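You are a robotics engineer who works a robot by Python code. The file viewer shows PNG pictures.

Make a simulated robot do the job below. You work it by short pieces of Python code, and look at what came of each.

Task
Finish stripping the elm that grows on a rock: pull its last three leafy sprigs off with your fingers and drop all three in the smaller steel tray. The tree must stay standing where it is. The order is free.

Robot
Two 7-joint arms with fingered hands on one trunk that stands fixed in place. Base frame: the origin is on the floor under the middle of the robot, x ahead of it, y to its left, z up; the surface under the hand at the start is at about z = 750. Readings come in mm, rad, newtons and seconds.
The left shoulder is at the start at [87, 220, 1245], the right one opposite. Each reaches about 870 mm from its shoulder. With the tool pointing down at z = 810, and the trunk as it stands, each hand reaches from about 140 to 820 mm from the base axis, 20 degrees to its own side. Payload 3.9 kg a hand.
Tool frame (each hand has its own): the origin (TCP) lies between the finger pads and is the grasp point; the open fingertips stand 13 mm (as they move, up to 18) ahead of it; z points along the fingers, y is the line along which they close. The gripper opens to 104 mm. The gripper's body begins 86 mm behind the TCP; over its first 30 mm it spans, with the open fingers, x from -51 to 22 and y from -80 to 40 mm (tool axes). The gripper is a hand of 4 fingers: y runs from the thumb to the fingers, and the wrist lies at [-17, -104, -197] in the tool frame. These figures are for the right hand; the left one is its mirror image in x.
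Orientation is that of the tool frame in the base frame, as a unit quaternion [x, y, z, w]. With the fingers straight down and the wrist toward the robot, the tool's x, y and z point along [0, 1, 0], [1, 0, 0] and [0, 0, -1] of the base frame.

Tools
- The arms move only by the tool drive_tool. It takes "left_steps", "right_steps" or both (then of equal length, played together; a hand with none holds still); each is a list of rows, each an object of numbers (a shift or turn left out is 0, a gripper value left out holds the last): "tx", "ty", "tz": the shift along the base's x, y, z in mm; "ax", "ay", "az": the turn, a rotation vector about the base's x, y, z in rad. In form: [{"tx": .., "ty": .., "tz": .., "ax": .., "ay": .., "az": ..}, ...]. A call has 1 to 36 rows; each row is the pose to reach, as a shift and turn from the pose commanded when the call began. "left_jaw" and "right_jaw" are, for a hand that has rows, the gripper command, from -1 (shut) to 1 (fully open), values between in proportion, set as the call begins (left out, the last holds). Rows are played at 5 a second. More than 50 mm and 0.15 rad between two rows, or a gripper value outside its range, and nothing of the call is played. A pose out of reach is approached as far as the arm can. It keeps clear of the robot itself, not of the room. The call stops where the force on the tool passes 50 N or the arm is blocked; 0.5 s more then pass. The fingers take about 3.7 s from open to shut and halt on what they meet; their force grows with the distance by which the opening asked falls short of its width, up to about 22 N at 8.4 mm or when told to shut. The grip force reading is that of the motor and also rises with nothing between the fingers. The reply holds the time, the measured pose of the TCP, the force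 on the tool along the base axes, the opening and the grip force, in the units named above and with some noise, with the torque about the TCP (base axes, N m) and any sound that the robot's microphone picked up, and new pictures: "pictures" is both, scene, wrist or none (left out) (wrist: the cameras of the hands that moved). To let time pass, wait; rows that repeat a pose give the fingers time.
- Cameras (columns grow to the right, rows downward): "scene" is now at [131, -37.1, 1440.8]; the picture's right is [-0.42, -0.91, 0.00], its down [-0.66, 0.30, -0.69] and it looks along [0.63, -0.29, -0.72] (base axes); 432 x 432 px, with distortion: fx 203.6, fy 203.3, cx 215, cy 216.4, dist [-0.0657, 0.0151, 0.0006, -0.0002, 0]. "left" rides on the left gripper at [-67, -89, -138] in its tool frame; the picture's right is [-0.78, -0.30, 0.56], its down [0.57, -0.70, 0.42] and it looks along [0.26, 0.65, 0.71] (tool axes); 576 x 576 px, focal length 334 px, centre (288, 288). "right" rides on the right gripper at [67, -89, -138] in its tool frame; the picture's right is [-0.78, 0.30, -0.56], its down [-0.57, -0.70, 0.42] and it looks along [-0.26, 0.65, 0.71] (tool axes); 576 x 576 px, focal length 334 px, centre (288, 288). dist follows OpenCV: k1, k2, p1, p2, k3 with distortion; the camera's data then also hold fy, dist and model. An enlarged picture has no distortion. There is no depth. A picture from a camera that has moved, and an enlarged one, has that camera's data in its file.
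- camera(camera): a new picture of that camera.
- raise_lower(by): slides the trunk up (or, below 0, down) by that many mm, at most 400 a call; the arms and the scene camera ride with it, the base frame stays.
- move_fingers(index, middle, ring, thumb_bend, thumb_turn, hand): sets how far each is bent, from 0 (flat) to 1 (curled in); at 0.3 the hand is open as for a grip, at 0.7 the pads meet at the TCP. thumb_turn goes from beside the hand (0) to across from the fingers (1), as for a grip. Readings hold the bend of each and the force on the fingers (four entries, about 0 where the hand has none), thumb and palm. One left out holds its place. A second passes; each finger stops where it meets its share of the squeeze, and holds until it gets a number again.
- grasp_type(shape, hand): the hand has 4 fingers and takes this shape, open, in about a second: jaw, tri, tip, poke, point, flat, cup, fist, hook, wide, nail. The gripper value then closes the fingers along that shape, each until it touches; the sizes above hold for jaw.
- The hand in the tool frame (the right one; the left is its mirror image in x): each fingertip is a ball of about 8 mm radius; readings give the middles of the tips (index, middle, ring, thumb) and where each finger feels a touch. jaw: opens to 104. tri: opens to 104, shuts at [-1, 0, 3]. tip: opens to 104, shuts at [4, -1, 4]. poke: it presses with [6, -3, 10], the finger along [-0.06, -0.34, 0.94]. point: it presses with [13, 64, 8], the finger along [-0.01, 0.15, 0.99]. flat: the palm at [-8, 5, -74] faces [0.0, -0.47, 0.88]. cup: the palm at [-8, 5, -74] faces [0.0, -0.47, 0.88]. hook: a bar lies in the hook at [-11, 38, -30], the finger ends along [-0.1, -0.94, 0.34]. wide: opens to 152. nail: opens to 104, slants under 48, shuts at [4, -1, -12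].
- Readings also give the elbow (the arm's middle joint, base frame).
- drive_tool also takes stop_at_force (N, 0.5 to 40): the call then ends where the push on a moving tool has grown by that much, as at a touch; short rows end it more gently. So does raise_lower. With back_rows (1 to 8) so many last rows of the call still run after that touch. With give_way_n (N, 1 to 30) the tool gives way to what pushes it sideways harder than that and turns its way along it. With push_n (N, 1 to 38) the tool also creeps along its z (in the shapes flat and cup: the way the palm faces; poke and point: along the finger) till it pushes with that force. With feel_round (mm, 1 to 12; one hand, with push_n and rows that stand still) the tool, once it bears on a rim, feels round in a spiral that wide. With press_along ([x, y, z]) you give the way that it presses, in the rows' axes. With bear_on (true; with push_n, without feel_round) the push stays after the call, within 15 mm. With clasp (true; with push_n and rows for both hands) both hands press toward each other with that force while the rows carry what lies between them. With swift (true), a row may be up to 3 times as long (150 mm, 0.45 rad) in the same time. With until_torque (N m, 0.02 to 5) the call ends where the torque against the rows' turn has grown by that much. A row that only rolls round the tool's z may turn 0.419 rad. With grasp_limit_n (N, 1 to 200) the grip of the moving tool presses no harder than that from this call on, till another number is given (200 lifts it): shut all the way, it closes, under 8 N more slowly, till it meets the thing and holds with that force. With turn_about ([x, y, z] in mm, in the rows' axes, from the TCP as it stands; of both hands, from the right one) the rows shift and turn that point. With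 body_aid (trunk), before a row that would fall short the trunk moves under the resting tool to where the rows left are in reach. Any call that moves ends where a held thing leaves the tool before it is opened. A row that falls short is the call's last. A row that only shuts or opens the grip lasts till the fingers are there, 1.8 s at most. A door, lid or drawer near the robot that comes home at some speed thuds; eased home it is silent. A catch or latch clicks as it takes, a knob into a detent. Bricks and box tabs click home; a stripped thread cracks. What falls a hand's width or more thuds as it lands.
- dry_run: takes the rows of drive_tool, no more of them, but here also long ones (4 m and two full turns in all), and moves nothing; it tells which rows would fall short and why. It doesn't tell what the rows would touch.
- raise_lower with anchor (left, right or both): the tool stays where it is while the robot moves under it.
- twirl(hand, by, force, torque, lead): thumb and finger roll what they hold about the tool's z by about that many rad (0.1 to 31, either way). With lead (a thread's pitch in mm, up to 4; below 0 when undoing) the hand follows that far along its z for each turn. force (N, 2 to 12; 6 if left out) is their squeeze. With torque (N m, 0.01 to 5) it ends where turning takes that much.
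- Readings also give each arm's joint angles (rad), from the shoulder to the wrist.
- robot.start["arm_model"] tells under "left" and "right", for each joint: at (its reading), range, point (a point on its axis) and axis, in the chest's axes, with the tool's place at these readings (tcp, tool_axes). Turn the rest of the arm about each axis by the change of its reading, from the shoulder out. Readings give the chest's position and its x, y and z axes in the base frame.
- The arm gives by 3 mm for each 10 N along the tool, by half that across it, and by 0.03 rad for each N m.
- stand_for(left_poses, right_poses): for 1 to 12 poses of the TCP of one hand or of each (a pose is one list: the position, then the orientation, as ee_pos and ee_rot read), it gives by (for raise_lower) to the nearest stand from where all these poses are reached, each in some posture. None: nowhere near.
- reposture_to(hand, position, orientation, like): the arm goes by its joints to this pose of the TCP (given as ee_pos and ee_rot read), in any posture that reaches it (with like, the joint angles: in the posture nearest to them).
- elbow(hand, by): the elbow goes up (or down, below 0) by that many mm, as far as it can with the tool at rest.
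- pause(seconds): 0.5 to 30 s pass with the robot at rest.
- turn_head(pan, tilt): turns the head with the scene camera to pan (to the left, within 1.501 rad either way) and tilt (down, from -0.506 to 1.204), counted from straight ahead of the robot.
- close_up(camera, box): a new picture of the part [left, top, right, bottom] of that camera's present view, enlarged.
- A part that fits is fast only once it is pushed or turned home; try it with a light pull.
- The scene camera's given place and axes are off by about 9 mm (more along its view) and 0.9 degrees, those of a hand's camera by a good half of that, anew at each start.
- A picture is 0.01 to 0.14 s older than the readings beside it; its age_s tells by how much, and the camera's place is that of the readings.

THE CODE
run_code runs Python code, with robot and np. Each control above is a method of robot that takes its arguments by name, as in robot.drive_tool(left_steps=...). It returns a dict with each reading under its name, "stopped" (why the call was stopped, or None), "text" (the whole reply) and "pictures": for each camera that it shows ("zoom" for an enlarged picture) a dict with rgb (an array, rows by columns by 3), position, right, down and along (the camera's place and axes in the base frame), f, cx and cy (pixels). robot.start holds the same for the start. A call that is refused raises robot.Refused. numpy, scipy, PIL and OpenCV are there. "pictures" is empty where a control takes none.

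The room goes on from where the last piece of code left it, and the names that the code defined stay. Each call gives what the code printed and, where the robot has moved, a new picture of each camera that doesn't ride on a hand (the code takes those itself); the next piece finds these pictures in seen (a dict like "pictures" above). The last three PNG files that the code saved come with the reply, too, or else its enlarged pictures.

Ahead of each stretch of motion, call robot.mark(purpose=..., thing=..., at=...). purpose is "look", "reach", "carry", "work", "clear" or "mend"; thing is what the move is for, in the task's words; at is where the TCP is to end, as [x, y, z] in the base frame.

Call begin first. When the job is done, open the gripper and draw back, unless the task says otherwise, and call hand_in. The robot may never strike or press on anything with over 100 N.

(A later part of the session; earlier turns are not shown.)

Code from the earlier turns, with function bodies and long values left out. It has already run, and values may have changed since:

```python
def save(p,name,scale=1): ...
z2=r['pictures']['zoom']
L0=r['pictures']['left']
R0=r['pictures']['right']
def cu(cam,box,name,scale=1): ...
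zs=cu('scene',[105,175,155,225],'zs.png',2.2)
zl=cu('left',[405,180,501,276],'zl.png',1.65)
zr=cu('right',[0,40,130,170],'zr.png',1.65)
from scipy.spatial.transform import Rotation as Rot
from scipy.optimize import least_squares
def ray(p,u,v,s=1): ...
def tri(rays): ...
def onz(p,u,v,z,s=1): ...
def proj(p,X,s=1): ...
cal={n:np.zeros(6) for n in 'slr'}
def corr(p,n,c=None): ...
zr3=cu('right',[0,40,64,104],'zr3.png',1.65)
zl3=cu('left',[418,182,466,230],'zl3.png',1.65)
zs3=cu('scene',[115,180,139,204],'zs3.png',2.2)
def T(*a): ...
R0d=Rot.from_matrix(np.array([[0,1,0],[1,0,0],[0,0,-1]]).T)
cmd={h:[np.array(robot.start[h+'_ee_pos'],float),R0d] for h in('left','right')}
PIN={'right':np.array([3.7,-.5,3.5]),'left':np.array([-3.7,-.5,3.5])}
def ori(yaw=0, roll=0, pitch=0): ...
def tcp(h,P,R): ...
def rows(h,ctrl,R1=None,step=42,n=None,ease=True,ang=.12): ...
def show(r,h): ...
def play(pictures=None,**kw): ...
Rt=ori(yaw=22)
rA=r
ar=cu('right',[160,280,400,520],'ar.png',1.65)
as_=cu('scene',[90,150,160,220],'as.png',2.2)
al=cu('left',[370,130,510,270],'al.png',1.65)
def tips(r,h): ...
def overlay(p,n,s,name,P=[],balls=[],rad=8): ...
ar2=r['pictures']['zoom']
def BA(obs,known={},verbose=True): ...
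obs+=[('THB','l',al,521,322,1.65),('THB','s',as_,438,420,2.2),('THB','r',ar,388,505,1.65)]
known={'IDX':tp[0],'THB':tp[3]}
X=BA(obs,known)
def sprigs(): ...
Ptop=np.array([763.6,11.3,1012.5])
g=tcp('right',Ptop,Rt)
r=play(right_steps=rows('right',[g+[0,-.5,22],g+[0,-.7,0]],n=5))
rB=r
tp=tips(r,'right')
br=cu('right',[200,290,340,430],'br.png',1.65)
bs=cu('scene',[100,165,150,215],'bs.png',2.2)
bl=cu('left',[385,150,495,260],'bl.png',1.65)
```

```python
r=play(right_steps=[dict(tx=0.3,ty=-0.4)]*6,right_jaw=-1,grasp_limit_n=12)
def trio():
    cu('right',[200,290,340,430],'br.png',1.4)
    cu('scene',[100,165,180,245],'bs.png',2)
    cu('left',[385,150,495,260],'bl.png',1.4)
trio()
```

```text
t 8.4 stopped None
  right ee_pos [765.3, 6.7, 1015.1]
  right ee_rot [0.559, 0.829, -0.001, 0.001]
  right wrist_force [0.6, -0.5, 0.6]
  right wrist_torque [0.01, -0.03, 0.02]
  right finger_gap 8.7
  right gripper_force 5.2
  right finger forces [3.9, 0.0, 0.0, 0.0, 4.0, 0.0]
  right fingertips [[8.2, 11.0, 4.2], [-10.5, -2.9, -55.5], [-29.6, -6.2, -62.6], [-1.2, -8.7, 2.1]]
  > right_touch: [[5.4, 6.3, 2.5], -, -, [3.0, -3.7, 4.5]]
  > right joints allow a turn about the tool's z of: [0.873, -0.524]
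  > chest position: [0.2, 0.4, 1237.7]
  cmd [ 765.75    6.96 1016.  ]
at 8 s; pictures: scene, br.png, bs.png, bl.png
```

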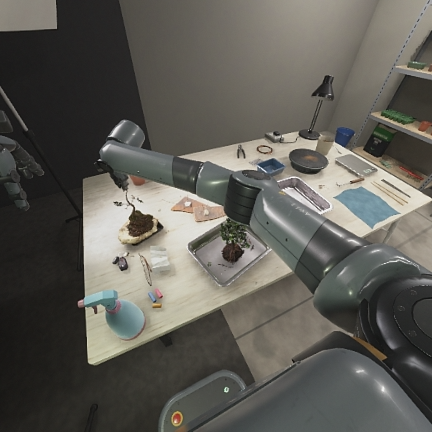

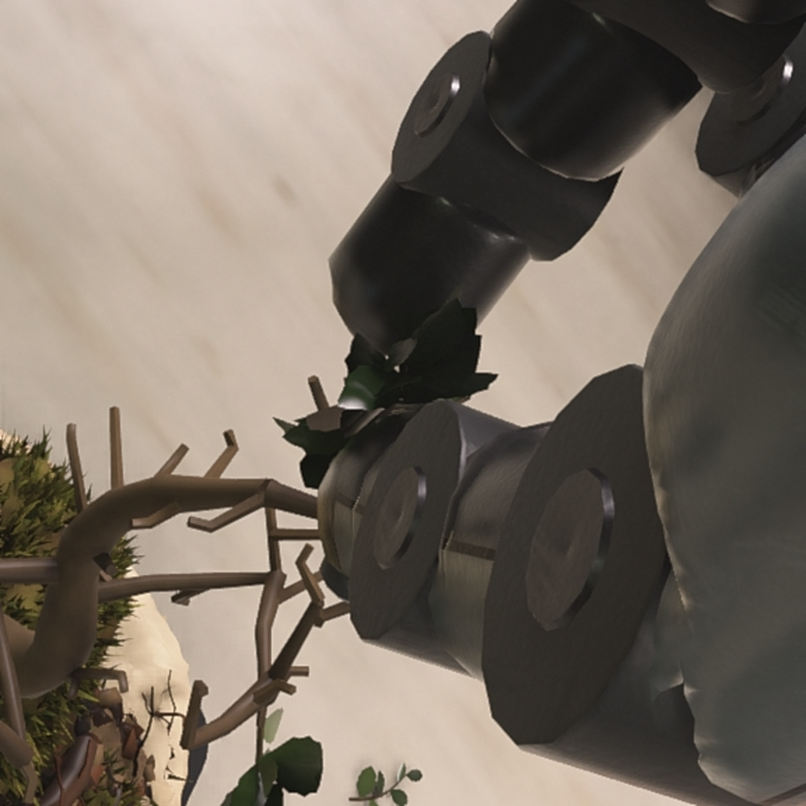

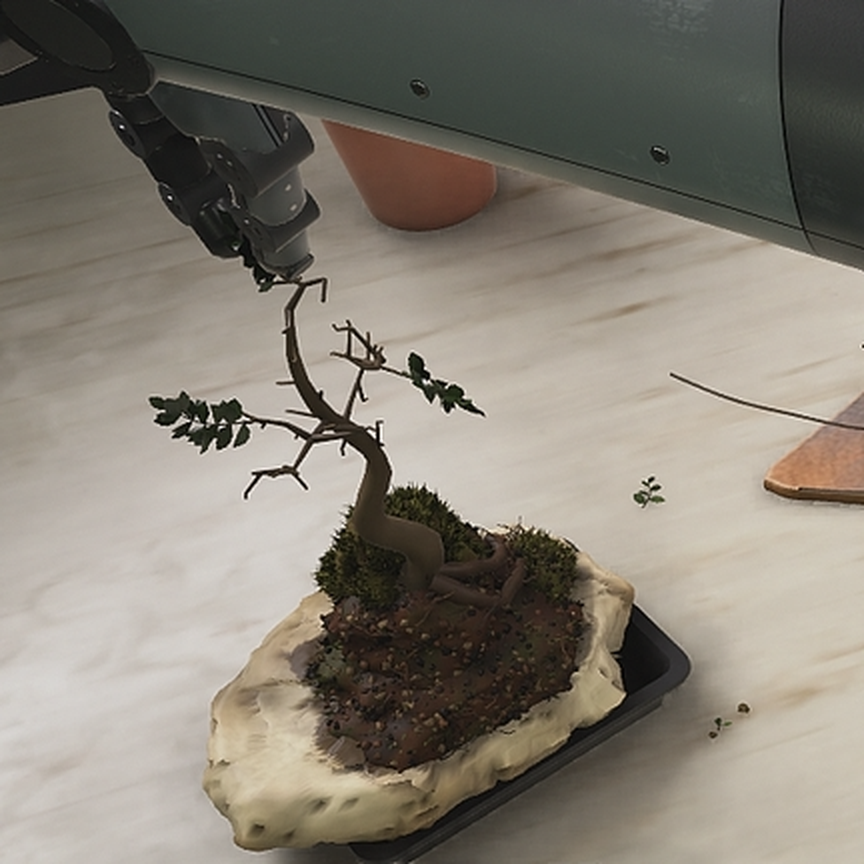

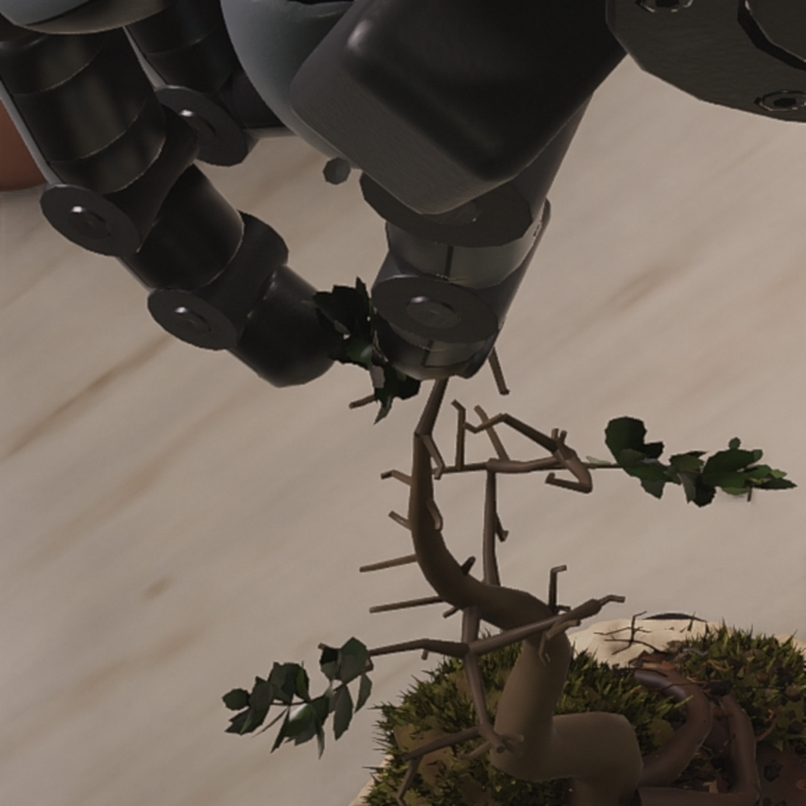

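```python
g=cmd['right'][0]+np.array([-1.5,2,16])
robot.mark(purpose='work',thing='top leafy sprig of the elm',at=g.tolist())
r=play(right_steps=rows('right',[g],n=7,ease=False),stop_at_force=7)
trio()
```

```text
t 10.1 stopped None
  right ee_pos [763.5, 9.8, 1031.7]
  right ee_rot [0.559, 0.829, -0.001, 0.001]
  right wrist_force [0.2, -0.7, -0.3]
  right wrist_torque [0.02, -0.02, 0.0]
  right finger_gap 8.1
  right gripper_force 5.5
  right finger forces [3.6, 0.0, 0.0, 0.0, 3.5, 0.0]
  right fingertips [[7.6, 9.7, 2.6], [-10.8, -1.6, -56.6], [-30.6, -4.7, -62.9], [0.5, -8.8, 2.5]]
  > right_touch: [[7.1, 4.2, 3.4], -, -, [3.7, -4.2, 2.9]]
  > right joints allow a turn about the tool's z of: [0.873, -0.524]
  > chest position: [0.1, 0.6, 1237.7]
  cmd [ 764.25    8.96 1032.  ]
at 10 s; pictures: scene, br.png, bs.png, bl.png
```

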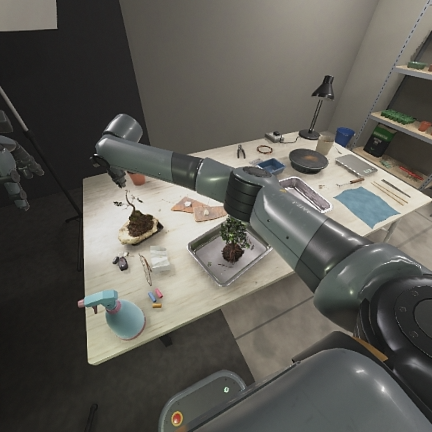

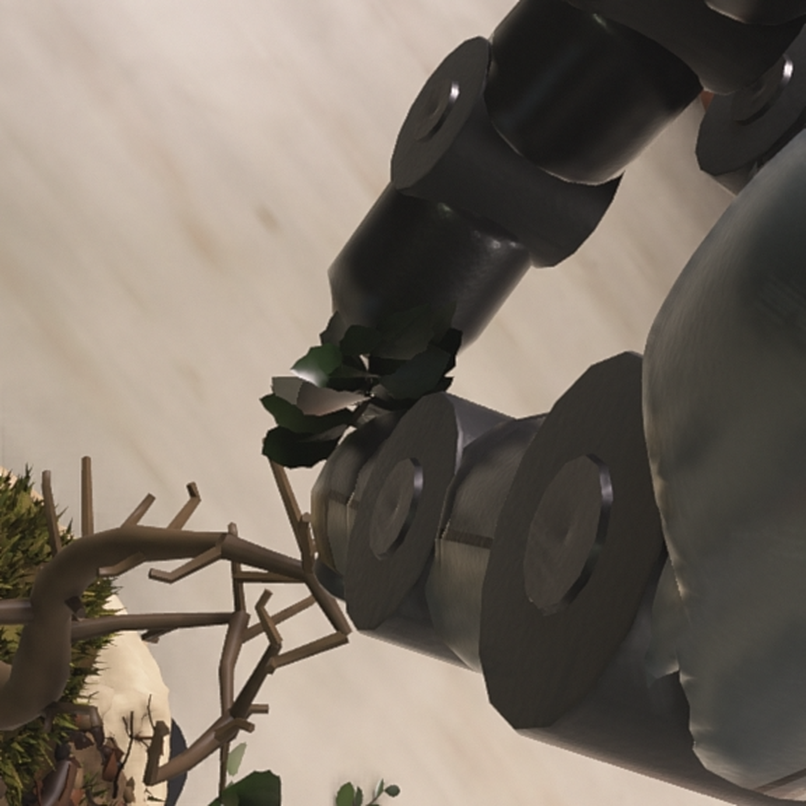

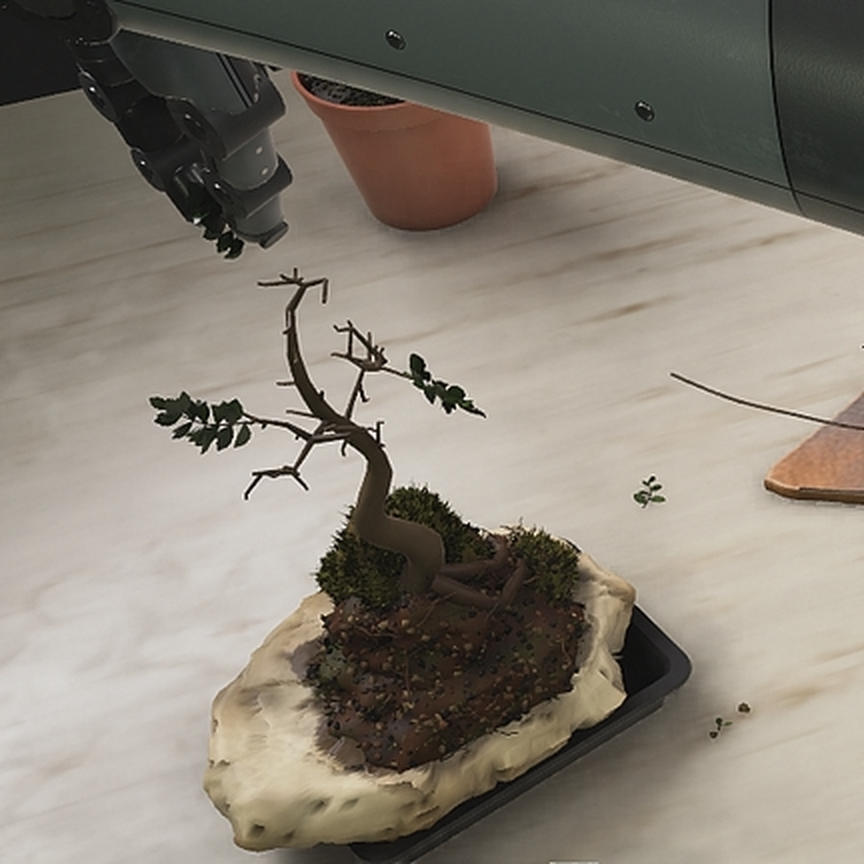

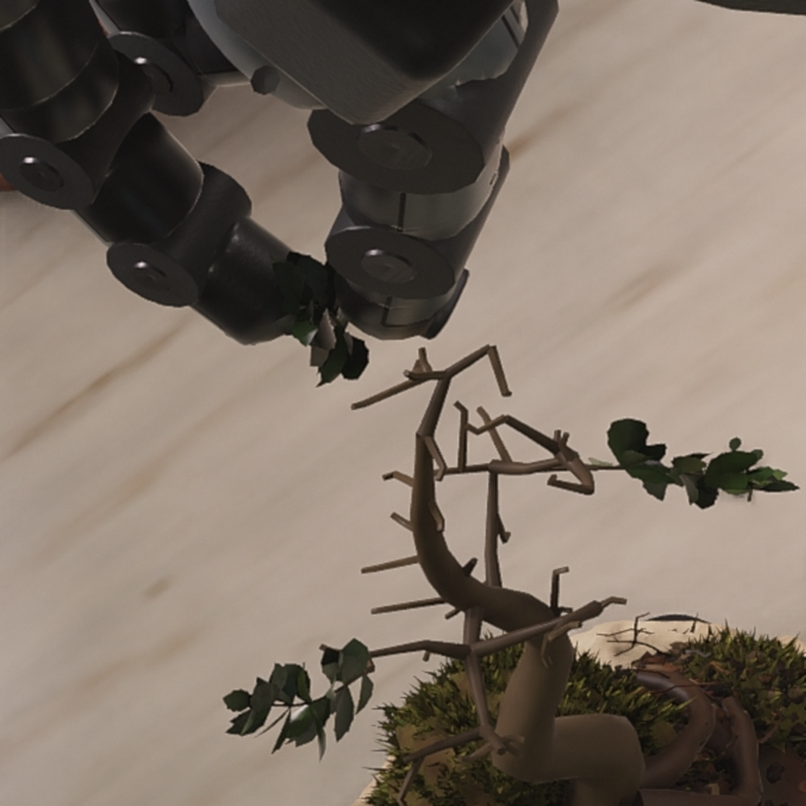

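```python
print('ball',T((z2,'s',147,243,1),(R0,'r',135,652,1.5)))
print('top',T((z2,'s',147,148,1),(R0,'r',225,590,1.5)))
print('crown',T((z2,'s',152,195,1),(R0,'r',192,615,1.5)))
print('leaf',T((z2,'s',93,269,1),(R0,'r',37,602,1.5)))
for uv in [(42,226),(122,322),(249,222),(160,150)]: print('rim',onz(corr(z2,'s'),*uv,790))
for uv in [(58,240),(125,312),(226,233)]: print('floor',onz(corr(z2,'s'),*uv,753))
for uv in [(52,478),(328,555),(270,786)]: print('rimR',onz(corr(R0,'r'),*uv,790,1.5))
for uv in [(65,523),(292,585),(245,748)]: print('floorR',onz(corr(R0,'r'),*uv,753,1.5))
for uv in [(128,590),(160,718),(262,610),(190,550)]: print('crownR',onz(corr(R0,'r'),*uv,860,1.5))
cu('scene',[180,195,285,300],'t.png',2.2)
```

```text
ball (array([ 504.36, -292.42,  776.13]), array([0.55, 0.55]))
top (array([ 540.16, -304.24,  962.91]), array([6.35, 6.35]))
crown (array([ 534.17, -309.97,  861.53]), array([1.14, 1.14]))
leaf (array([ 509.64, -196.3 ,  752.13]), array([0.26, 0.26]))
rim [ 600.18 -142.52  790.  ]
rim [ 393.32 -190.84  790.  ]
rim [ 460.83 -466.14  790.  ]
rim [ 674.24 -412.64  790.  ]
floor [ 586.73 -163.58  753.  ]
floor [ 420.08 -210.62  753.  ]
floor [ 476.57 -438.53  753.  ]
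rimR [ 598.12 -138.36  790.  ]
rimR [ 675.04 -411.45  790.  ]
rimR [ 454.82 -460.47  790.  ]
floorR [ 578.65 -167.91  753.  ]
floorR [ 636.75 -398.37  753.  ]
floorR [ 475.91 -433.49  753.  ]
crownR [ 529.6  -255.22  860.  ]
crownR [ 461.97 -331.11  860.  ]
crownR [ 565.83 -359.96  860.  ]
crownR [ 580.67 -276.81  860.  ]
at 10 s; pictures: t.png
```

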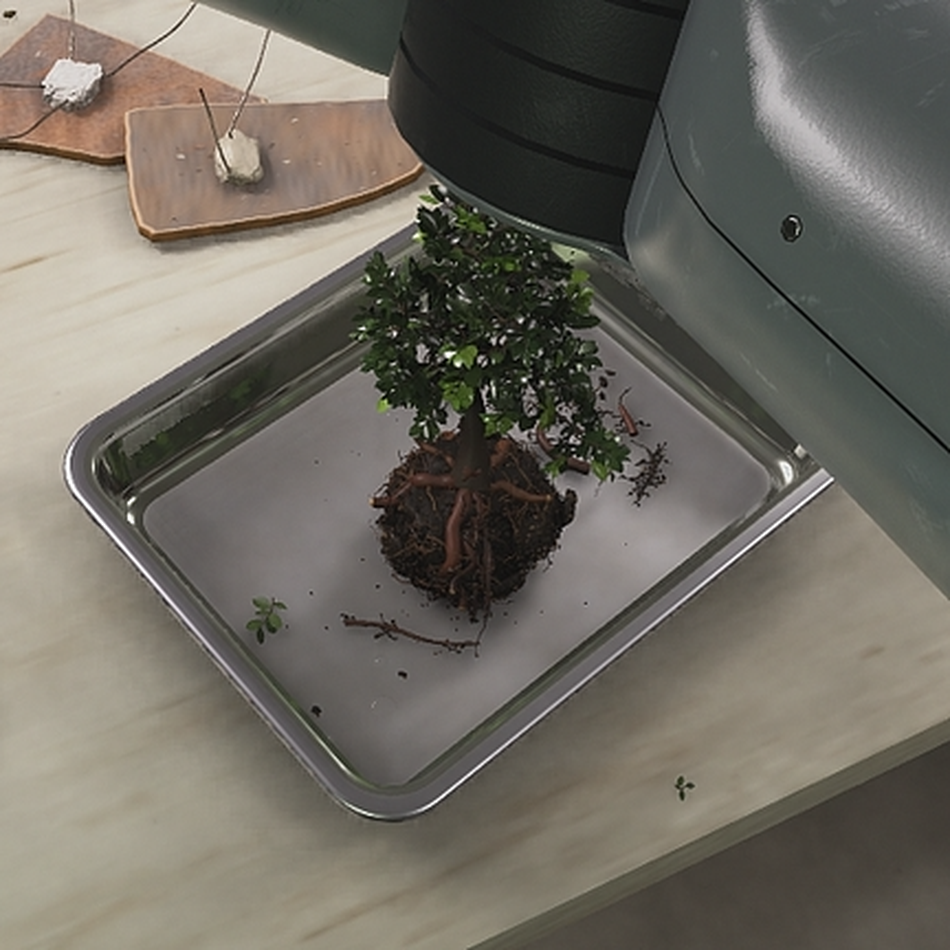

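```python
Rb=T((ar2,'r',668,655,1.65),(zs,'s',612,464,2.2),(zl,'l',637,331,1.65),(zr,'r',364,652,1.65))
Re=T((ar2,'r',620,928,1.65),(zs,'s',747,536,2.2),(zl,'l',878,357,1.65),(zr,'r',420,811,1.65))
print(Rb,Re,T((ar2,'r',620,928,1.65),(zs,'s',747,536,2.2),(zl,'l',878,357,1.65)),T((zr,'r',395,830,1.65),(zs,'s',747,536,2.2),(zl,'l',878,357,1.65)))
print('mid',T((ar2,'r',655,760,1.65),(zs,'s',668,490,2.2),(zl,'l',735,342,1.65),(zr,'r',381,730,1.65)))
print('L',T((ar2,'r',295,295,1.65),(zs,'s',322,548,2.2),(zl,'l',300,602,1.65)),T((ar2,'r',218,205,1.65),(zs,'s',235,545,2.2),(zl,'l',193,655,1.65)),T((ar2,'r',163,80,1.65),(zs,'s',160,507,2.2),(zl,'l',103,642,1.65)))
Rd=ori(yaw=12,roll=-17)
D1=np.array([556,-207,786.])
g=tcp('right',D1,Rd)
st=rows('right',[[735,-40,1085],[565,-165,1030],[556,-185,900],g],Rd)
print(len(st),robot.dry_run(right_steps=st)['text'])
for s_ in st: print(cmd['right'][0]+[s_['tx'],s_['ty'],s_['tz']])
```

```text
(array([765.91, -19.73, 943.82]), array([0.36, 0.37, 1.  , 1.08])) (array([751.76, -40.  , 929.7 ]), array([1.23, 1.32, 1.17, 3.61])) (array([750.57, -39.8 , 929.23]), array([0.11, 0.23, 0.13])) (array([750.18, -39.72, 929.32]), array([0.4 , 0.11, 0.37]))
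mid (array([760.48, -28.22, 937.13]), array([0.53, 0.52, 0.9 , 0.14]))
L (array([754.17,  34.39, 951.99]), array([0.42, 0.79, 0.85])) (array([750.69,  47.75, 960.48]), array([1.58, 0.78, 0.82])) (array([747.86,  57.52, 976.26]), array([0.83, 0.67, 0.99]))
16 every row is in reach
right fingertips at the last pose, as now bent (base frame): [[565.0, -200.0, 785.0], [554.0, -203.0, 848.0], [554.0, -220.0, 860.0], [548.0, -211.0, 788.0]]
[ 758.95    1.29 1038.84]
[ 748.47  -11.04 1045.62]
[ 732.53  -27.42 1049.6 ]
[ 711.97  -46.85 1049.19]
[ 688.08  -68.34 1043.53]
[ 662.4   -90.88 1032.11]
[ 636.67 -113.37 1014.68]
[ 612.77 -134.65  991.44]
[ 592.5  -153.59  963.25]
[ 577.1  -169.36  931.86]
[ 566.84 -181.72  899.62]
[ 560.96 -191.04  868.89]
[ 558.16 -197.96  841.57]
[ 557.15 -203.11  818.93]
[ 556.96 -206.87  801.75]
[ 557.01 -209.36  790.43]
at 10 s; pictures: scene
```

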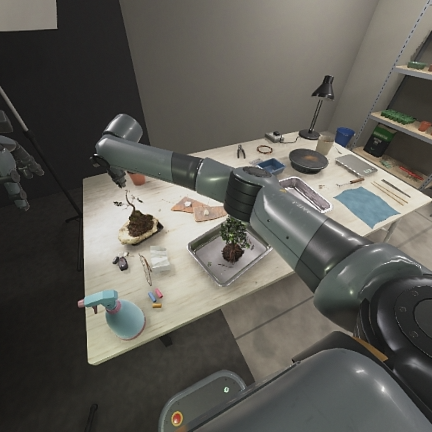

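```python
robot.mark(purpose='carry',thing='first leafy sprig, to the smaller steel tray',at=g.tolist())
r=play(right_steps=st); print(r['right_elbow'],r['right_joint angles'])
save(robot.camera(camera='right')['pictures']['right'],'R.png',1.5)
cu('scene',[165,170,295,300],'t.png',2.2)
```

```text
t 13.7 stopped None
  right ee_pos [556.2, -208.7, 790.8]
  right ee_rot [0.623, 0.769, -0.093, 0.113]
  right wrist_force [-0.1, 0.1, 0.7]
  right wrist_torque [0.0, 0.02, -0.03]
  right finger_gap 3.1
  right gripper_force 5.8
  right finger forces [3.9, 0.0, 0.1, 0.0, 4.0, 0.0]
  right fingertips [[8.6, 8.8, 4.2], [-10.8, -1.6, -56.6], [-29.4, -4.3, -64.2], [0.5, -8.8, 2.5]]
  > right_touch: [[6.5, 4.1, 3.4], -, -, [2.3, -3.6, 3.9]]
  > right joints allow a turn about the tool's z of: [2.793, -3.84]
  > chest position: [0.3, -0.1, 1235.8]
  cmd [ 557.01 -209.36  790.43]
[217.7, -429.9, 1091.5] [0.538, 0.956, -1.192, 1.817, 0.134, -1.028, 1.059]
at 14 s; pictures: scene, R.png, t.png
```

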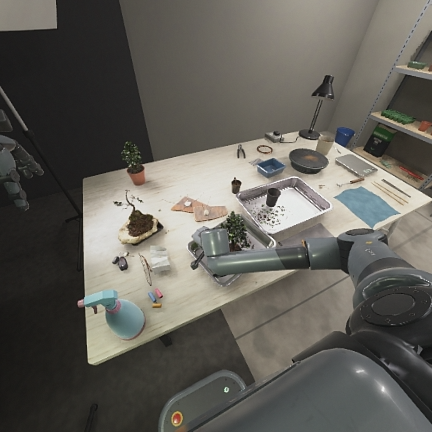

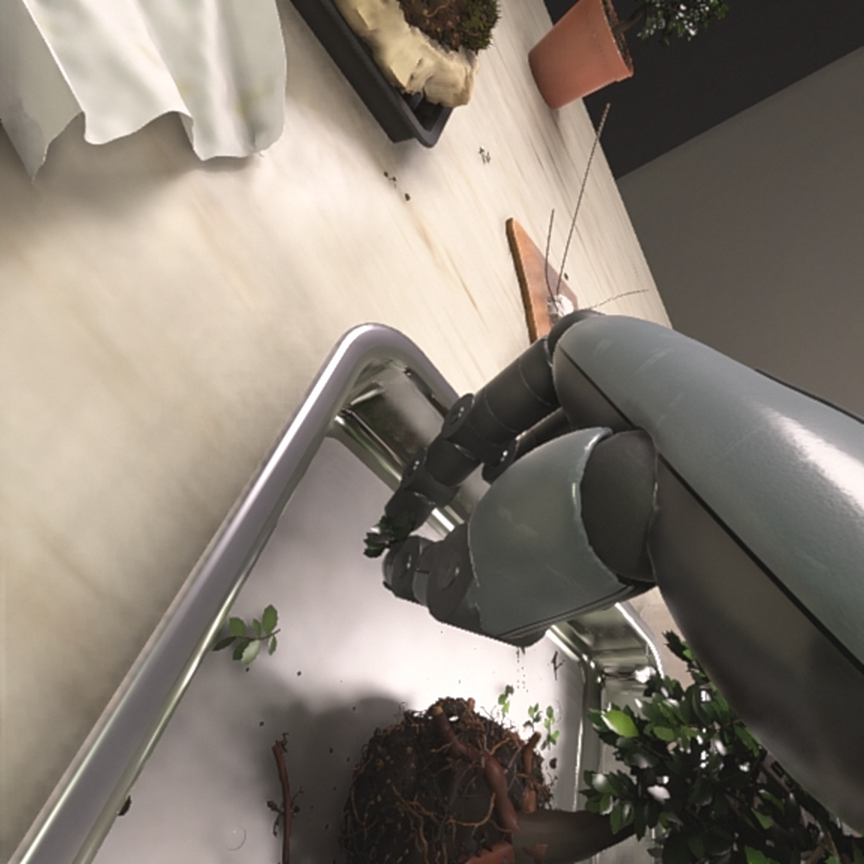

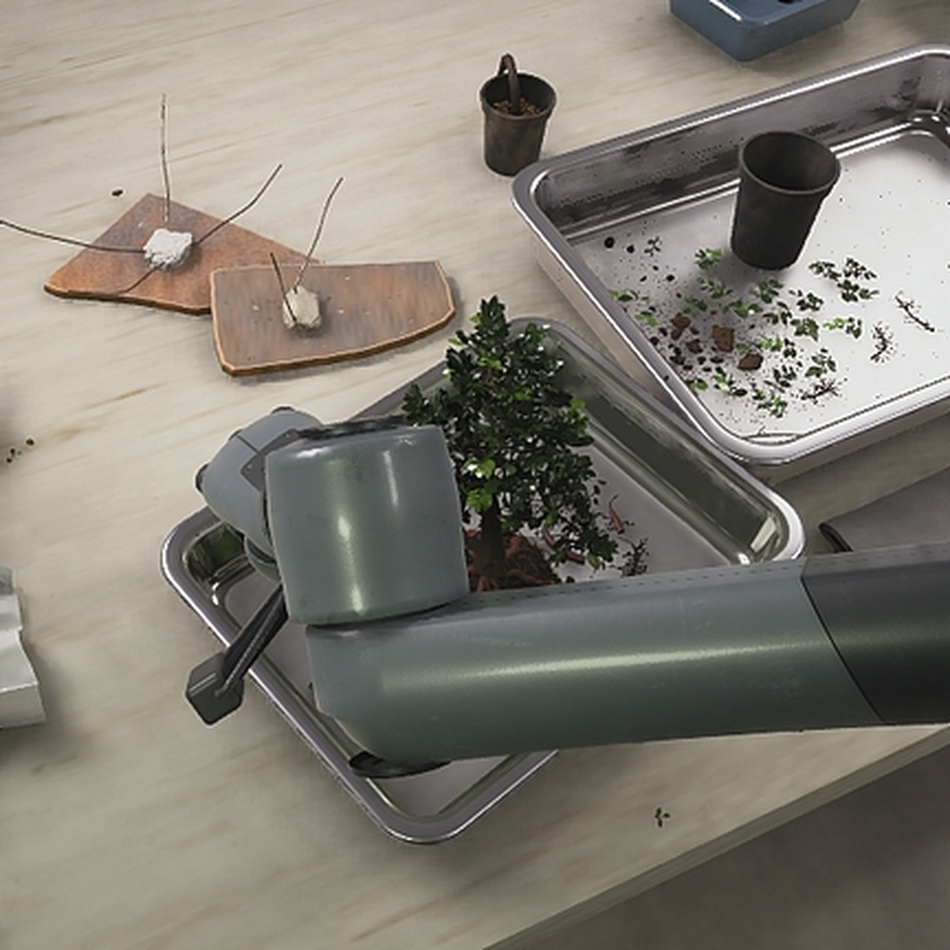

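```python
robot.mark(purpose='clear',thing='first leafy sprig, dropped in the smaller steel tray',at=cmd['right'][0].tolist())
r=play(right_steps=[dict(tz=0)],right_jaw=-0.42)
cu('right',[130,260,370,500],'R.png',1.5)
tp_={}
tp_['j']=T((zs,'s',533,452,2.2),(zl,'l',467,331,1.65),(zr,'r',335,590,1.65),(ar2,'r',686,456,1.65))
tp_['m']=T((zl,'l',566,318,1.65),(zr,'r',310,585,1.65),(ar2,'r',668,582,1.65))
tp_['n']=T((zl,'l',597,357,1.65),(zr,'r',232,555,1.65),(ar2,'r',578,642,1.65))
tp_['o']=T((zl,'l',545,345,1.65),(zr,'r',218,503,1.65),(ar2,'r',584,580,1.65))
tp_['p']=T((zs,'s',510,378,2.2),(zl,'l',483,266,1.65),(zr,'r',323,500,1.65),(ar2,'r',720,487,1.65))
tp_['t3']=T((zs,'s',560,615,2.2),(zl,'l',542,570,1.65),(zr,'r',250,740,1.65))
tp_['t2']=T((zs,'s',545,730,2.2),(zl,'l',505,715,1.65),(zr,'r',195,785,1.65))
tp_['t4']=T((zs,'s',470,535,2.2),(zl,'l',440,505,1.65),(zr,'r',200,575,1.65))
tp_['t5']=T((zs,'s',412,430,2.2),(zl,'l',372,400,1.65),(zr,'r',175,450,1.65))
tp_['q']=T((zl,'l',610,518,1.65),(zr,'r',160,632,1.65),(ar2,'r',403,660,1.65))
tp_['q2']=T((zl,'l',543,562,1.65),(ar2,'r',322,605,1.65))
tp_['u']=T((zs,'s',412,628,2.2),(zl,'l',460,688,1.65),(ar2,'r',192,500,1.65))
tp_['v']=T((zs,'s',342,637,2.2),(zl,'l',348,725,1.65),(ar2,'r',152,372,1.65))
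tp_['w']=T((zs,'s',329,680,2.2),(zl,'l',347,792,1.65),(ar2,'r',68,376,1.65))
tp_['x']=T((zl,'l',235,574,1.65),(zr,'r',53,410,1.65),(ar2,'r',367,219,1.65))
for k,v in tp_.items(): print(k,v)
Ra=Rot.from_quat(rA['right_ee_rot'])
for nm,a in dict(DIP=[(al,'l',117,286,1.65),(as_,'s',231,312,2.2),(ar,'r',485,42,1.65)],PIP=[(al,'l',20,178,1.65),(as_,'s',170,215,2.2)],IP=[(al,'l',513,295,1.65),(as_,'s',393,381,2.2),(ar,'r',385,520,1.65)],MCP=[(al,'l',477,143,1.65),(as_,'s',335,276,2.2),(ar,'r',530,497,1.65)]).items():
    P,e=T(*a); print(nm,Ra.inv().apply(P-rA['right_ee_pos']),e)
```

```text
t 15.3 stopped None
  right ee_pos [556.1, -209.1, 791.1]
  right ee_rot [0.623, 0.769, -0.093, 0.113]
  right wrist_force [-0.1, -0.5, -0.8]
  right wrist_torque [0.01, 0.0, -0.05]
  right finger_gap 29.7
  right gripper_force 0.1
  right finger forces [0.0, 0.0, 0.0, 0.0, 0.0, 0.0]
  right fingertips [[8.3, 22.5, 3.3], [-11.7, -3.6, -46.3], [-30.2, -7.3, -55.6], [0.2, -23.9, 3.5]]
  > right joints allow a turn about the tool's z of: [2.793, -3.84]
  > chest position: [0.1, -0.1, 1235.8]
  cmd [ 557.01 -209.36  790.43]
j (array([780.76,  -5.98, 940.77]), array([0.89, 1.43, 2.42, 1.85]))
m (array([765.14, -11.91, 954.15]), array([0.13, 1.18, 1.06]))
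n (array([751.19,  -8.11, 963.38]), array([0.16, 0.22, 0.24]))
o (array([753.21,  -3.5 , 969.02]), array([0.35, 0.27, 0.39]))
p (array([771.61,  -7.08, 965.27]), array([0.58, 0.43, 0.34, 0.16]))
t3 (array([766.84,  -0.  , 906.57]), array([1.47, 0.31, 1.68]))
t2 (array([767.65,  11.6 , 879.64]), array([0.86, 0.12, 0.95]))
t4 (array([766.09,  10.  , 935.36]), array([0.41, 0.41, 0.38]))
t5 (array([765.05,  12.66, 963.06]), array([1.47, 0.44, 1.89]))
q (array([744.52,  -1.03, 943.08]), array([0.29, 0.09, 0.26]))
q2 (array([739.3 ,   9.69, 950.81]), array([0.15, 0.15]))
u (array([739.32,  24.44, 938.54]), array([0.29, 0.58, 0.32]))
v (array([744.36,  37.07, 937.18]), array([0.16, 0.09, 0.19]))
w (array([739.55,  41.86, 931.7 ]), array([0.13, 0.16, 0.19]))
x (array([766.91,  36.06, 947.61]), array([0.26, 0.11, 0.22]))
DIP [ 18.68  28.43 -11.6 ] [0.11 0.43 0.53]
PIP [ 21.12  33.77 -37.03] [0.04 0.04]
IP [  9.89 -36.03 -17.73] [0.35 0.5  0.17]
MCP [ 14.23 -42.37 -51.48] [0.21 0.01 0.21]
at 15 s; pictures: scene, R.png
```

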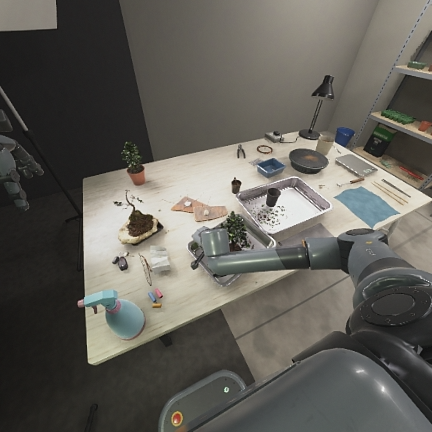

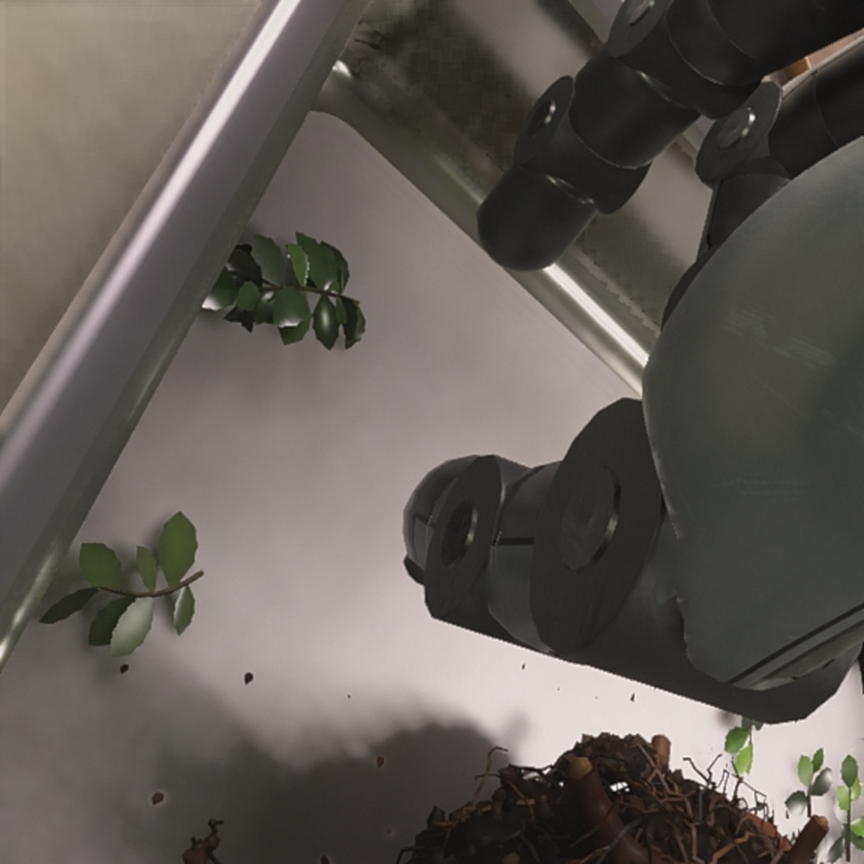

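```python
N={k:v[0] for k,v in tp_.items()}; N.update({k:X[k] for k in 'a b c d e e2 i k'.split()}); N['t0']=np.array([765,3,845.]); N['jj']=np.array([795,3,945.]); N['pp']=np.array([785,-8,962.]);N['lb']=np.array([760,32,947.])
edges='t0-t2 t2-t3 t3-t4 t4-t5 t5-e e-c c-b b-a c-d e-e2 t4-j j-m m-n n-o m-p t4-i i-q q-q2 i-u u-v v-w i-lb lb-x j-jj p-pp t3-k'.split()
TP=np.vstack([np.linspace(N[e.split('-')[0]],N[e.split('-')[1]],8) for e in edges])
def chain(pts):
    return np.vstack([np.linspace(pts[i],pts[i+1],5) for i in range(len(pts)-1)])
HM=np.vstack([chain(np.array(c,float)) for c in [
 [[9,22,4,8],[10,29,-12,11],[11,34,-37,13],[12,28,-76,14]],
 [[0,-25,3,9],[0,-35,-18,14],[0,-41,-51,19],[0,-35,-90,21]],
 [[-10,-4,-46,8],[-10,10,-36,11],[-10,32,-42,13],[-10,28,-80,14]],
 [[-30,-6,-54,8],[-31,8,-42,11],[-33,30,-45,13],[-35,28,-80,14]],
 [[7,8,4,8],[9,18,-10,11],[11,28,-35,13]],[[0,-9,3,9],[0,-22,-16,14],[0,-33,-49,19]],
 [[5,20,-88,18],[0,-60,-125,25],[-17,-104,-197,50]],[[-30,20,-88,18],[-28,-60,-125,25]],[[67,-89,-138,25],[20,-104,-170,15]]]])
def clear(h,p,R,extra=None):
    H=HM.copy()
    if h=='left': H[:,0]*=-1
    W=p+R.apply(H[:,:3]); Q=TP if extra is None else np.vstack([TP,extra])
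    return (np.linalg.norm(W[:,None]-Q[None],axis=2)-H[:,3:4]).min()
AM=robot.start['arm_model']; CH=np.array([0.3,0.3,1237.])
def fk(h,q):
    m=AM[h]; R=np.eye(3); t=np.zeros(3); P=[];A=[]
    for i in range(7):
        p=np.array(m['point'][i]); a=np.array(m['axis'][i]); P.append(R@p+t+CH);A.append(R@a)
        Ri=Rot.from_rotvec(a*(q[i]-m['at'][i])).as_matrix(); t=t+R@(p-Ri@p); R=R@Ri
    return R@np.array(m['tcp'])+t+CH, R@np.array(m['tool_axes']).T, np.array(P),np.array(A)
print(fk('right',r['right_joint angles'])[:1], fk('right',rB['right_joint angles'])[:1], rB['right_joint angles'])
def wd(h,p,R):
    s=1 if h=='right' else -1
    return np.linalg.norm(p+R.apply([-17*s,-104,-197])-np.array([85,-221*s,1243]))
print(wd('right',np.array(rB['right_ee_pos']),Rt))
PR=np.array([758.5,-30.8,935.5]); dR=np.array([-.53,-.69,-.5]); nR=np.array([.54,-.73,.43])
res=[]
for h in('right','left'):
  res=[]
  s=1 if h=='right' else -1
  for yaw in range(-90,91,10):
    for roll in range(-20,91,10):
      for pitch in range(-80,31,10):
        R=ori(yaw,roll,pitch); c=R.apply([.38*s,.92,0]); 
        if abs(c@dR)>.35: continue
        p=tcp(h,PR,R); w=wd(h,p,R)
        if w>625: continue
        cl=clear(h,p,R)
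        if cl>5: res.append((np.degrees((R*R0d.inv()).magnitude()),yaw,roll,pitch,c@dR,c@nR,w,cl))
  res.sort(); print(h); print(np.array(res[:25]))
```

```text
(array([ 556.68, -208.28,  792.19]),) (array([ 764.32,    8.18, 1014.32]),) [1.3, 0.358, -1.025, 0.97, 0.96, -1.028, 0.487]
616.0209432915898
right
[[ 41.18 -40.    10.     0.    -0.32   0.76 609.16   6.32]
 [ 43.14 -40.    10.    10.    -0.24   0.69 624.16   6.08]
 [ 43.44 -30.    20.    20.    -0.32   0.54 621.63  12.73]
 [ 44.54 -40.    20.     0.    -0.34   0.79 583.78   9.52]
 [ 47.1  -40.    20.    10.    -0.26   0.73 597.89   9.45]
 [ 49.63 -40.    30.     0.    -0.35   0.82 563.03  10.34]
 [ 49.76 -30.    30.    20.    -0.32   0.6  600.49  13.52]
 [ 51.41 -40.    20.    20.    -0.18   0.64 616.04   9.65]
 [ 52.6  -40.    30.    10.    -0.26   0.77 575.36   9.72]
 [ 55.77 -30.    30.    30.    -0.24   0.5  624.95  14.07]
 [ 55.98 -40.    40.     0.    -0.34   0.86 548.1   11.03]
 [ 56.32 -50.    30.   -10.    -0.29   0.92 567.59   6.44]
 [ 57.07 -40.    30.    20.    -0.18   0.69 591.76   9.41]
 [ 57.07 -30.    40.    20.    -0.32   0.65 582.72  13.22]
 [ 57.81 -50.    30.     0.    -0.2    0.9  570.05   5.66]
 [ 59.21 -40.    40.    10.    -0.26   0.81 557.76   9.57]
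 [ 59.95 -50.    20.    20.    -0.04   0.72 613.61   5.76]
 [ 60.79 -50.    30.    10.    -0.12   0.84 576.74   5.35]
 [ 61.14 -50.    40.   -10.    -0.29   0.94 551.8    8.1 ]
 [ 62.74 -40.    30.    30.    -0.1    0.59 611.42  10.31]
 [ 62.74 -30.    40.    30.    -0.23   0.55 604.1   13.65]
 [ 63.22 -50.    40.     0.    -0.2    0.92 552.46   6.41]
 [ 63.22 -40.    50.     0.    -0.32   0.89 539.94  11.13]
 [ 63.73 -40.    40.    20.    -0.17   0.74 571.44   9.08]
 [ 65.06 -50.    30.    20.    -0.04   0.77 587.29   5.49]]
left
[[ 35.82 -20.    30.   -10.     0.04   0.86 609.13   7.31]
 [ 35.82 -10.    30.   -20.    -0.19   0.88 611.08   6.98]
 [ 38.32 -20.    30.   -20.    -0.04   0.93 590.79   6.68]
 [ 41.45 -30.    30.   -10.     0.19   0.89 594.22   7.37]
 [ 41.45 -10.    30.   -30.    -0.25   0.92 601.24   8.33]
 [ 42.18 -30.    30.     0.     0.27   0.8  619.2    7.88]
 [ 42.98 -30.    30.   -20.     0.11   0.95 575.85   5.26]
 [ 42.98 -20.    30.   -30.    -0.11   0.97 580.16   6.83]
 [ 44.03 -20.    40.   -10.     0.03   0.83 621.32  13.64]
 [ 45.66 -20.    40.   -20.    -0.05   0.9  606.38  15.63]
 [ 48.45 -30.    40.   -10.     0.18   0.86 600.31   9.81]
 [ 48.45 -10.    30.   -40.    -0.3    0.94 599.48  10.88]
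 [ 49.19 -30.    40.   -20.     0.1    0.93 585.22  12.01]
 [ 49.19 -20.    30.   -40.    -0.17   0.98 578.     7.98]
 [ 49.19 -20.    40.   -30.    -0.12   0.95 598.63  15.79]
 [ 49.63 -30.    40.     0.     0.27   0.77 621.8    8.16]
 [ 51.77 -30.    40.   -30.     0.02   0.98 577.51  13.45]
 [ 52.84 -10.    20.   -50.    -0.31   0.95 584.33   7.75]
 [ 54.27 -40.    40.   -20.     0.25   0.94 569.86   7.89]
 [ 54.27 -20.    40.   -40.    -0.19   0.97 598.6   15.32]
 [ 54.29 -40.    40.   -10.     0.33   0.86 584.09   5.59]
 [ 55.94 -40.    40.   -30.     0.16   0.98 562.99   9.48]
 [ 55.94 -30.    40.   -40.    -0.05   1.   577.71  13.85]
 [ 56.32 -30.    50.   -10.     0.17   0.83 610.56  10.07]
 [ 56.32 -10.    30.   -50.    -0.33   0.94 605.92  15.46]]
at 15 s; pictures: none, as the robot has not moved
```

```python
crown=np.array([[533+rad*np.cos(a),-308+rad*np.sin(a),z] for z,rad in((780,45),(830,62),(860,62),(890,55),(920,40),(960,15)) for a in np.linspace(0,6.28,24)])
def pathcheck(h,st):
    for s_ in st:
        p=cmd[h][0]+[s_['tx'],s_['ty'],s_['tz']]; R=Rot.from_rotvec([s_['ax'],s_['ay'],s_['az']])*cmd[h][1]
        global TP
        a=clear(h,p,R); T0=TP; TP=crown; b=clear(h,p,R); TP=T0
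        print(p,round(a),round(b),round(wd(h,p,R)))
Rr=ori(-42,35,10); print(Rr.as_matrix())
gR=tcp('right',PR,Rr); back=-Rr.apply([0,0,1.])*.8+dR*.35; back/=np.linalg.norm(back); print(back,'cam',gR+Rr.apply([67,-89,-138]))
pre=gR+back*35
st=rows('right',[[558,-180,900],[630,-140,1010],pre+back*70,pre],Rr)
pathcheck('right',st); print([clear('right',gR+back*k,Rr).round(1) for k in range(0,40,5)])
print(robot.dry_run(right_steps=st+rows('right',[gR],Rr)[-1:])['text'])
PL=np.array([750.5,48,962]); dL=np.array([-.2,.72,.66])
for h in('right','left'):
  res=[]
  s=1 if h=='right' else -1
  for yaw in range(-90,91,10):
    for roll in range(-60,21,10):
      for pitch in range(-60,31,10):
        R=ori(yaw,roll,pitch); c=R.apply([.38*s,.92,0]); 
        if abs(c@dL)>.25: continue
        p=tcp(h,PL,R); w=wd(h,p,R)
        if w>625: continue
        cl=clear(h,p,R)
        if cl>5: res.append((np.degrees((R*R0d.inv()).magnitude()),yaw,roll,pitch,c@dL,w,cl))
  res.sort(); print(h); print(np.array(res[:10]))
```

```text
[[ 0.62  0.73  0.28]
 [ 0.54 -0.66  0.52]
 [ 0.56 -0.17 -0.81]]
[-0.45 -0.73  0.52] cam [ 693.76  -11.95 1100.77]
[ 557.25 -207.04  798.98] 235 18 441
[ 558.21 -203.44  811.91] 229 20 435
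[ 560.51 -198.53  828.85] 223 26 427
[ 564.86 -192.32  849.14] 216 33 421
[ 571.87 -184.8   871.91] 209 45 416
[ 582.07 -176.02  895.97] 199 64 415
[ 595.79 -165.98  919.91] 186 81 419
[ 613.12 -154.72  942.02] 172 103 427
[ 633.71 -142.28  960.33] 153 126 441
[ 656.52 -128.78  972.87] 133 149 459
[ 679.48 -114.65  978.36] 112 168 479
[ 700.03 -100.59  977.29] 91 182 498
[716.36 -87.44 971.95] 73 192 514
[728.03 -75.93 965.09] 57 198 527
[735.56 -66.72 958.81] 44 202 535
[739.84 -60.39 954.31] 36 204 540
[np.float64(8.8), np.float64(12.5), np.float64(16.6), np.float64(21.0), np.float64(25.5), np.float64(29.4), np.float64(32.7), np.float64(36.3)]
every row is in reach
right fingertips at the last pose, as now bent (base frame): [[778.0, -42.0, 934.0], [733.0, -62.0, 968.0], [716.0, -75.0, 965.0], [739.0, -17.0, 938.0]]
right
[[ 10.     0.     0.   -10.     0.2  592.91   7.92]
 [ 14.13   0.   -10.   -10.     0.15 608.29  13.96]
 [ 14.13 -10.     0.   -10.     0.07 602.05   9.46]
 [ 17.8  -10.   -10.   -10.     0.02 623.52  13.43]
 [ 22.34 -20.     0.   -10.    -0.06 615.57   9.61]
 [ 22.34 -10.     0.   -20.     0.19 584.75  14.89]
 [ 23.72 -10.    10.   -20.     0.23 567.41   7.34]
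 [ 23.72  10.   -20.   -10.     0.22 609.37  15.27]
 [ 25.15 -10.   -10.   -20.     0.13 606.75  14.57]
 [ 28.21 -20.     0.   -20.     0.06 602.31  14.17]]
left
[[ 14.13  10.     0.   -10.    -0.24 565.15  11.9 ]
 [ 16.79  10.   -10.   -10.    -0.19 552.07  12.36]
 [ 20.    20.     0.     0.    -0.23 597.57  11.61]
 [ 20.     0.     0.   -20.    -0.24 537.81  12.59]
 [ 22.34  20.   -10.     0.    -0.18 577.83  12.  ]
 [ 22.34  20.     0.   -10.    -0.12 575.54  12.69]
 [ 22.34   0.   -20.   -10.    -0.24 552.11  12.32]
 [ 22.34   0.   -10.   -20.    -0.19 532.76  13.1 ]
 [ 22.34  10.   -20.     0.    -0.25 566.95  11.66]
 [ 22.34  10.     0.   -20.    -0.14 545.79  13.13]]
at 15 s; pictures: scene
```

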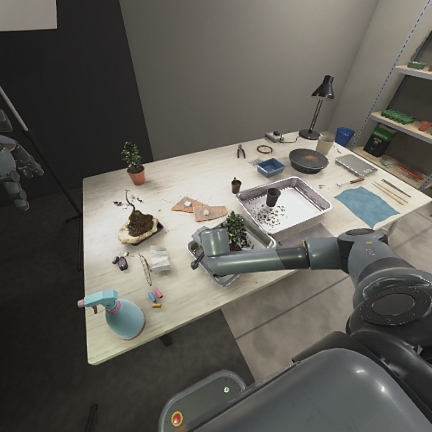

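```python
robot.mark(purpose='reach',thing='right leafy sprig of the elm',at=gR.tolist())
r=play(right_steps=st); rC=r; print(r['right_joint angles'],r['right_elbow'])
def around(cam,P,half):
    p=robot.camera(camera=cam)['pictures'][cam]; n=cam[0]; q=corr(p,n)
    u,v=proj(q,P); W=p['rgb'].shape[0]
    u=int(np.clip(u,half,W-half)); v=int(np.clip(v,half,W-half))
    return robot.close_up(camera=cam,box=[u-half,v-half,u+half,v+half])['pictures']['zoom']
def look(r,P,hs=(90,36,55)):
    tp=tips(r,'right'); mid=np.array(r['right_ee_pos'])+Rot.from_quat(r['right_ee_rot']).apply(PIN['right']); print('pinch at',mid,'target',P)
    out=[]
    for cam,s,half in zip(('right','scene','left'),(1.65,2.2,1.65),hs):
        p=around(cam,(P+mid)/2,half); overlay(p,cam[0],s,'o_'+cam[0]+'.png',[P,mid],tp[[0,3]]); out.append(p)
    return out
cr,cs,cl=look(r,PR)
```

```text
t 18.8 stopped None
  right ee_pos [739.8, -60.1, 953.4]
  right ee_rot [0.878, 0.365, 0.24, -0.198]
  right wrist_force [0.2, -0.4, 0.1]
  right wrist_torque [-0.01, 0.01, -0.02]
  right finger_gap 29.8
  right gripper_force 0.0
  right finger forces [0.1, 0.0, 0.1, 0.0, 0.0, 0.0]
  right fingertips [[8.3, 22.5, 3.3], [-9.9, -3.6, -45.8], [-30.4, -7.2, -53.3], [0.2, -23.9, 3.5]]
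  > right joints allow a turn about the tool's z of: [1.222, -2.094]
  > chest position: [0.3, 0.1, 1236.2]
  cmd [739.84 -60.39 954.31]
[0.827, 0.463, -0.808, 1.382, 0.365, -1.155, 1.899] [312.1, -299.6, 1074.9]
pinch at [742.69 -55.93 952.76] target [758.5 -30.8 935.5]
o_r.png ball [654.76 255.15]
o_r.png ball [560.03 704.59]
o_s.png ball [573.27 420.3 ]
o_s.png ball [507.38 520.96]
o_l.png ball [581.49 282.53]
o_l.png ball [605.72 544.09]
at 19 s; pictures: scene, o_r.png, o_s.png, o_l.png
```

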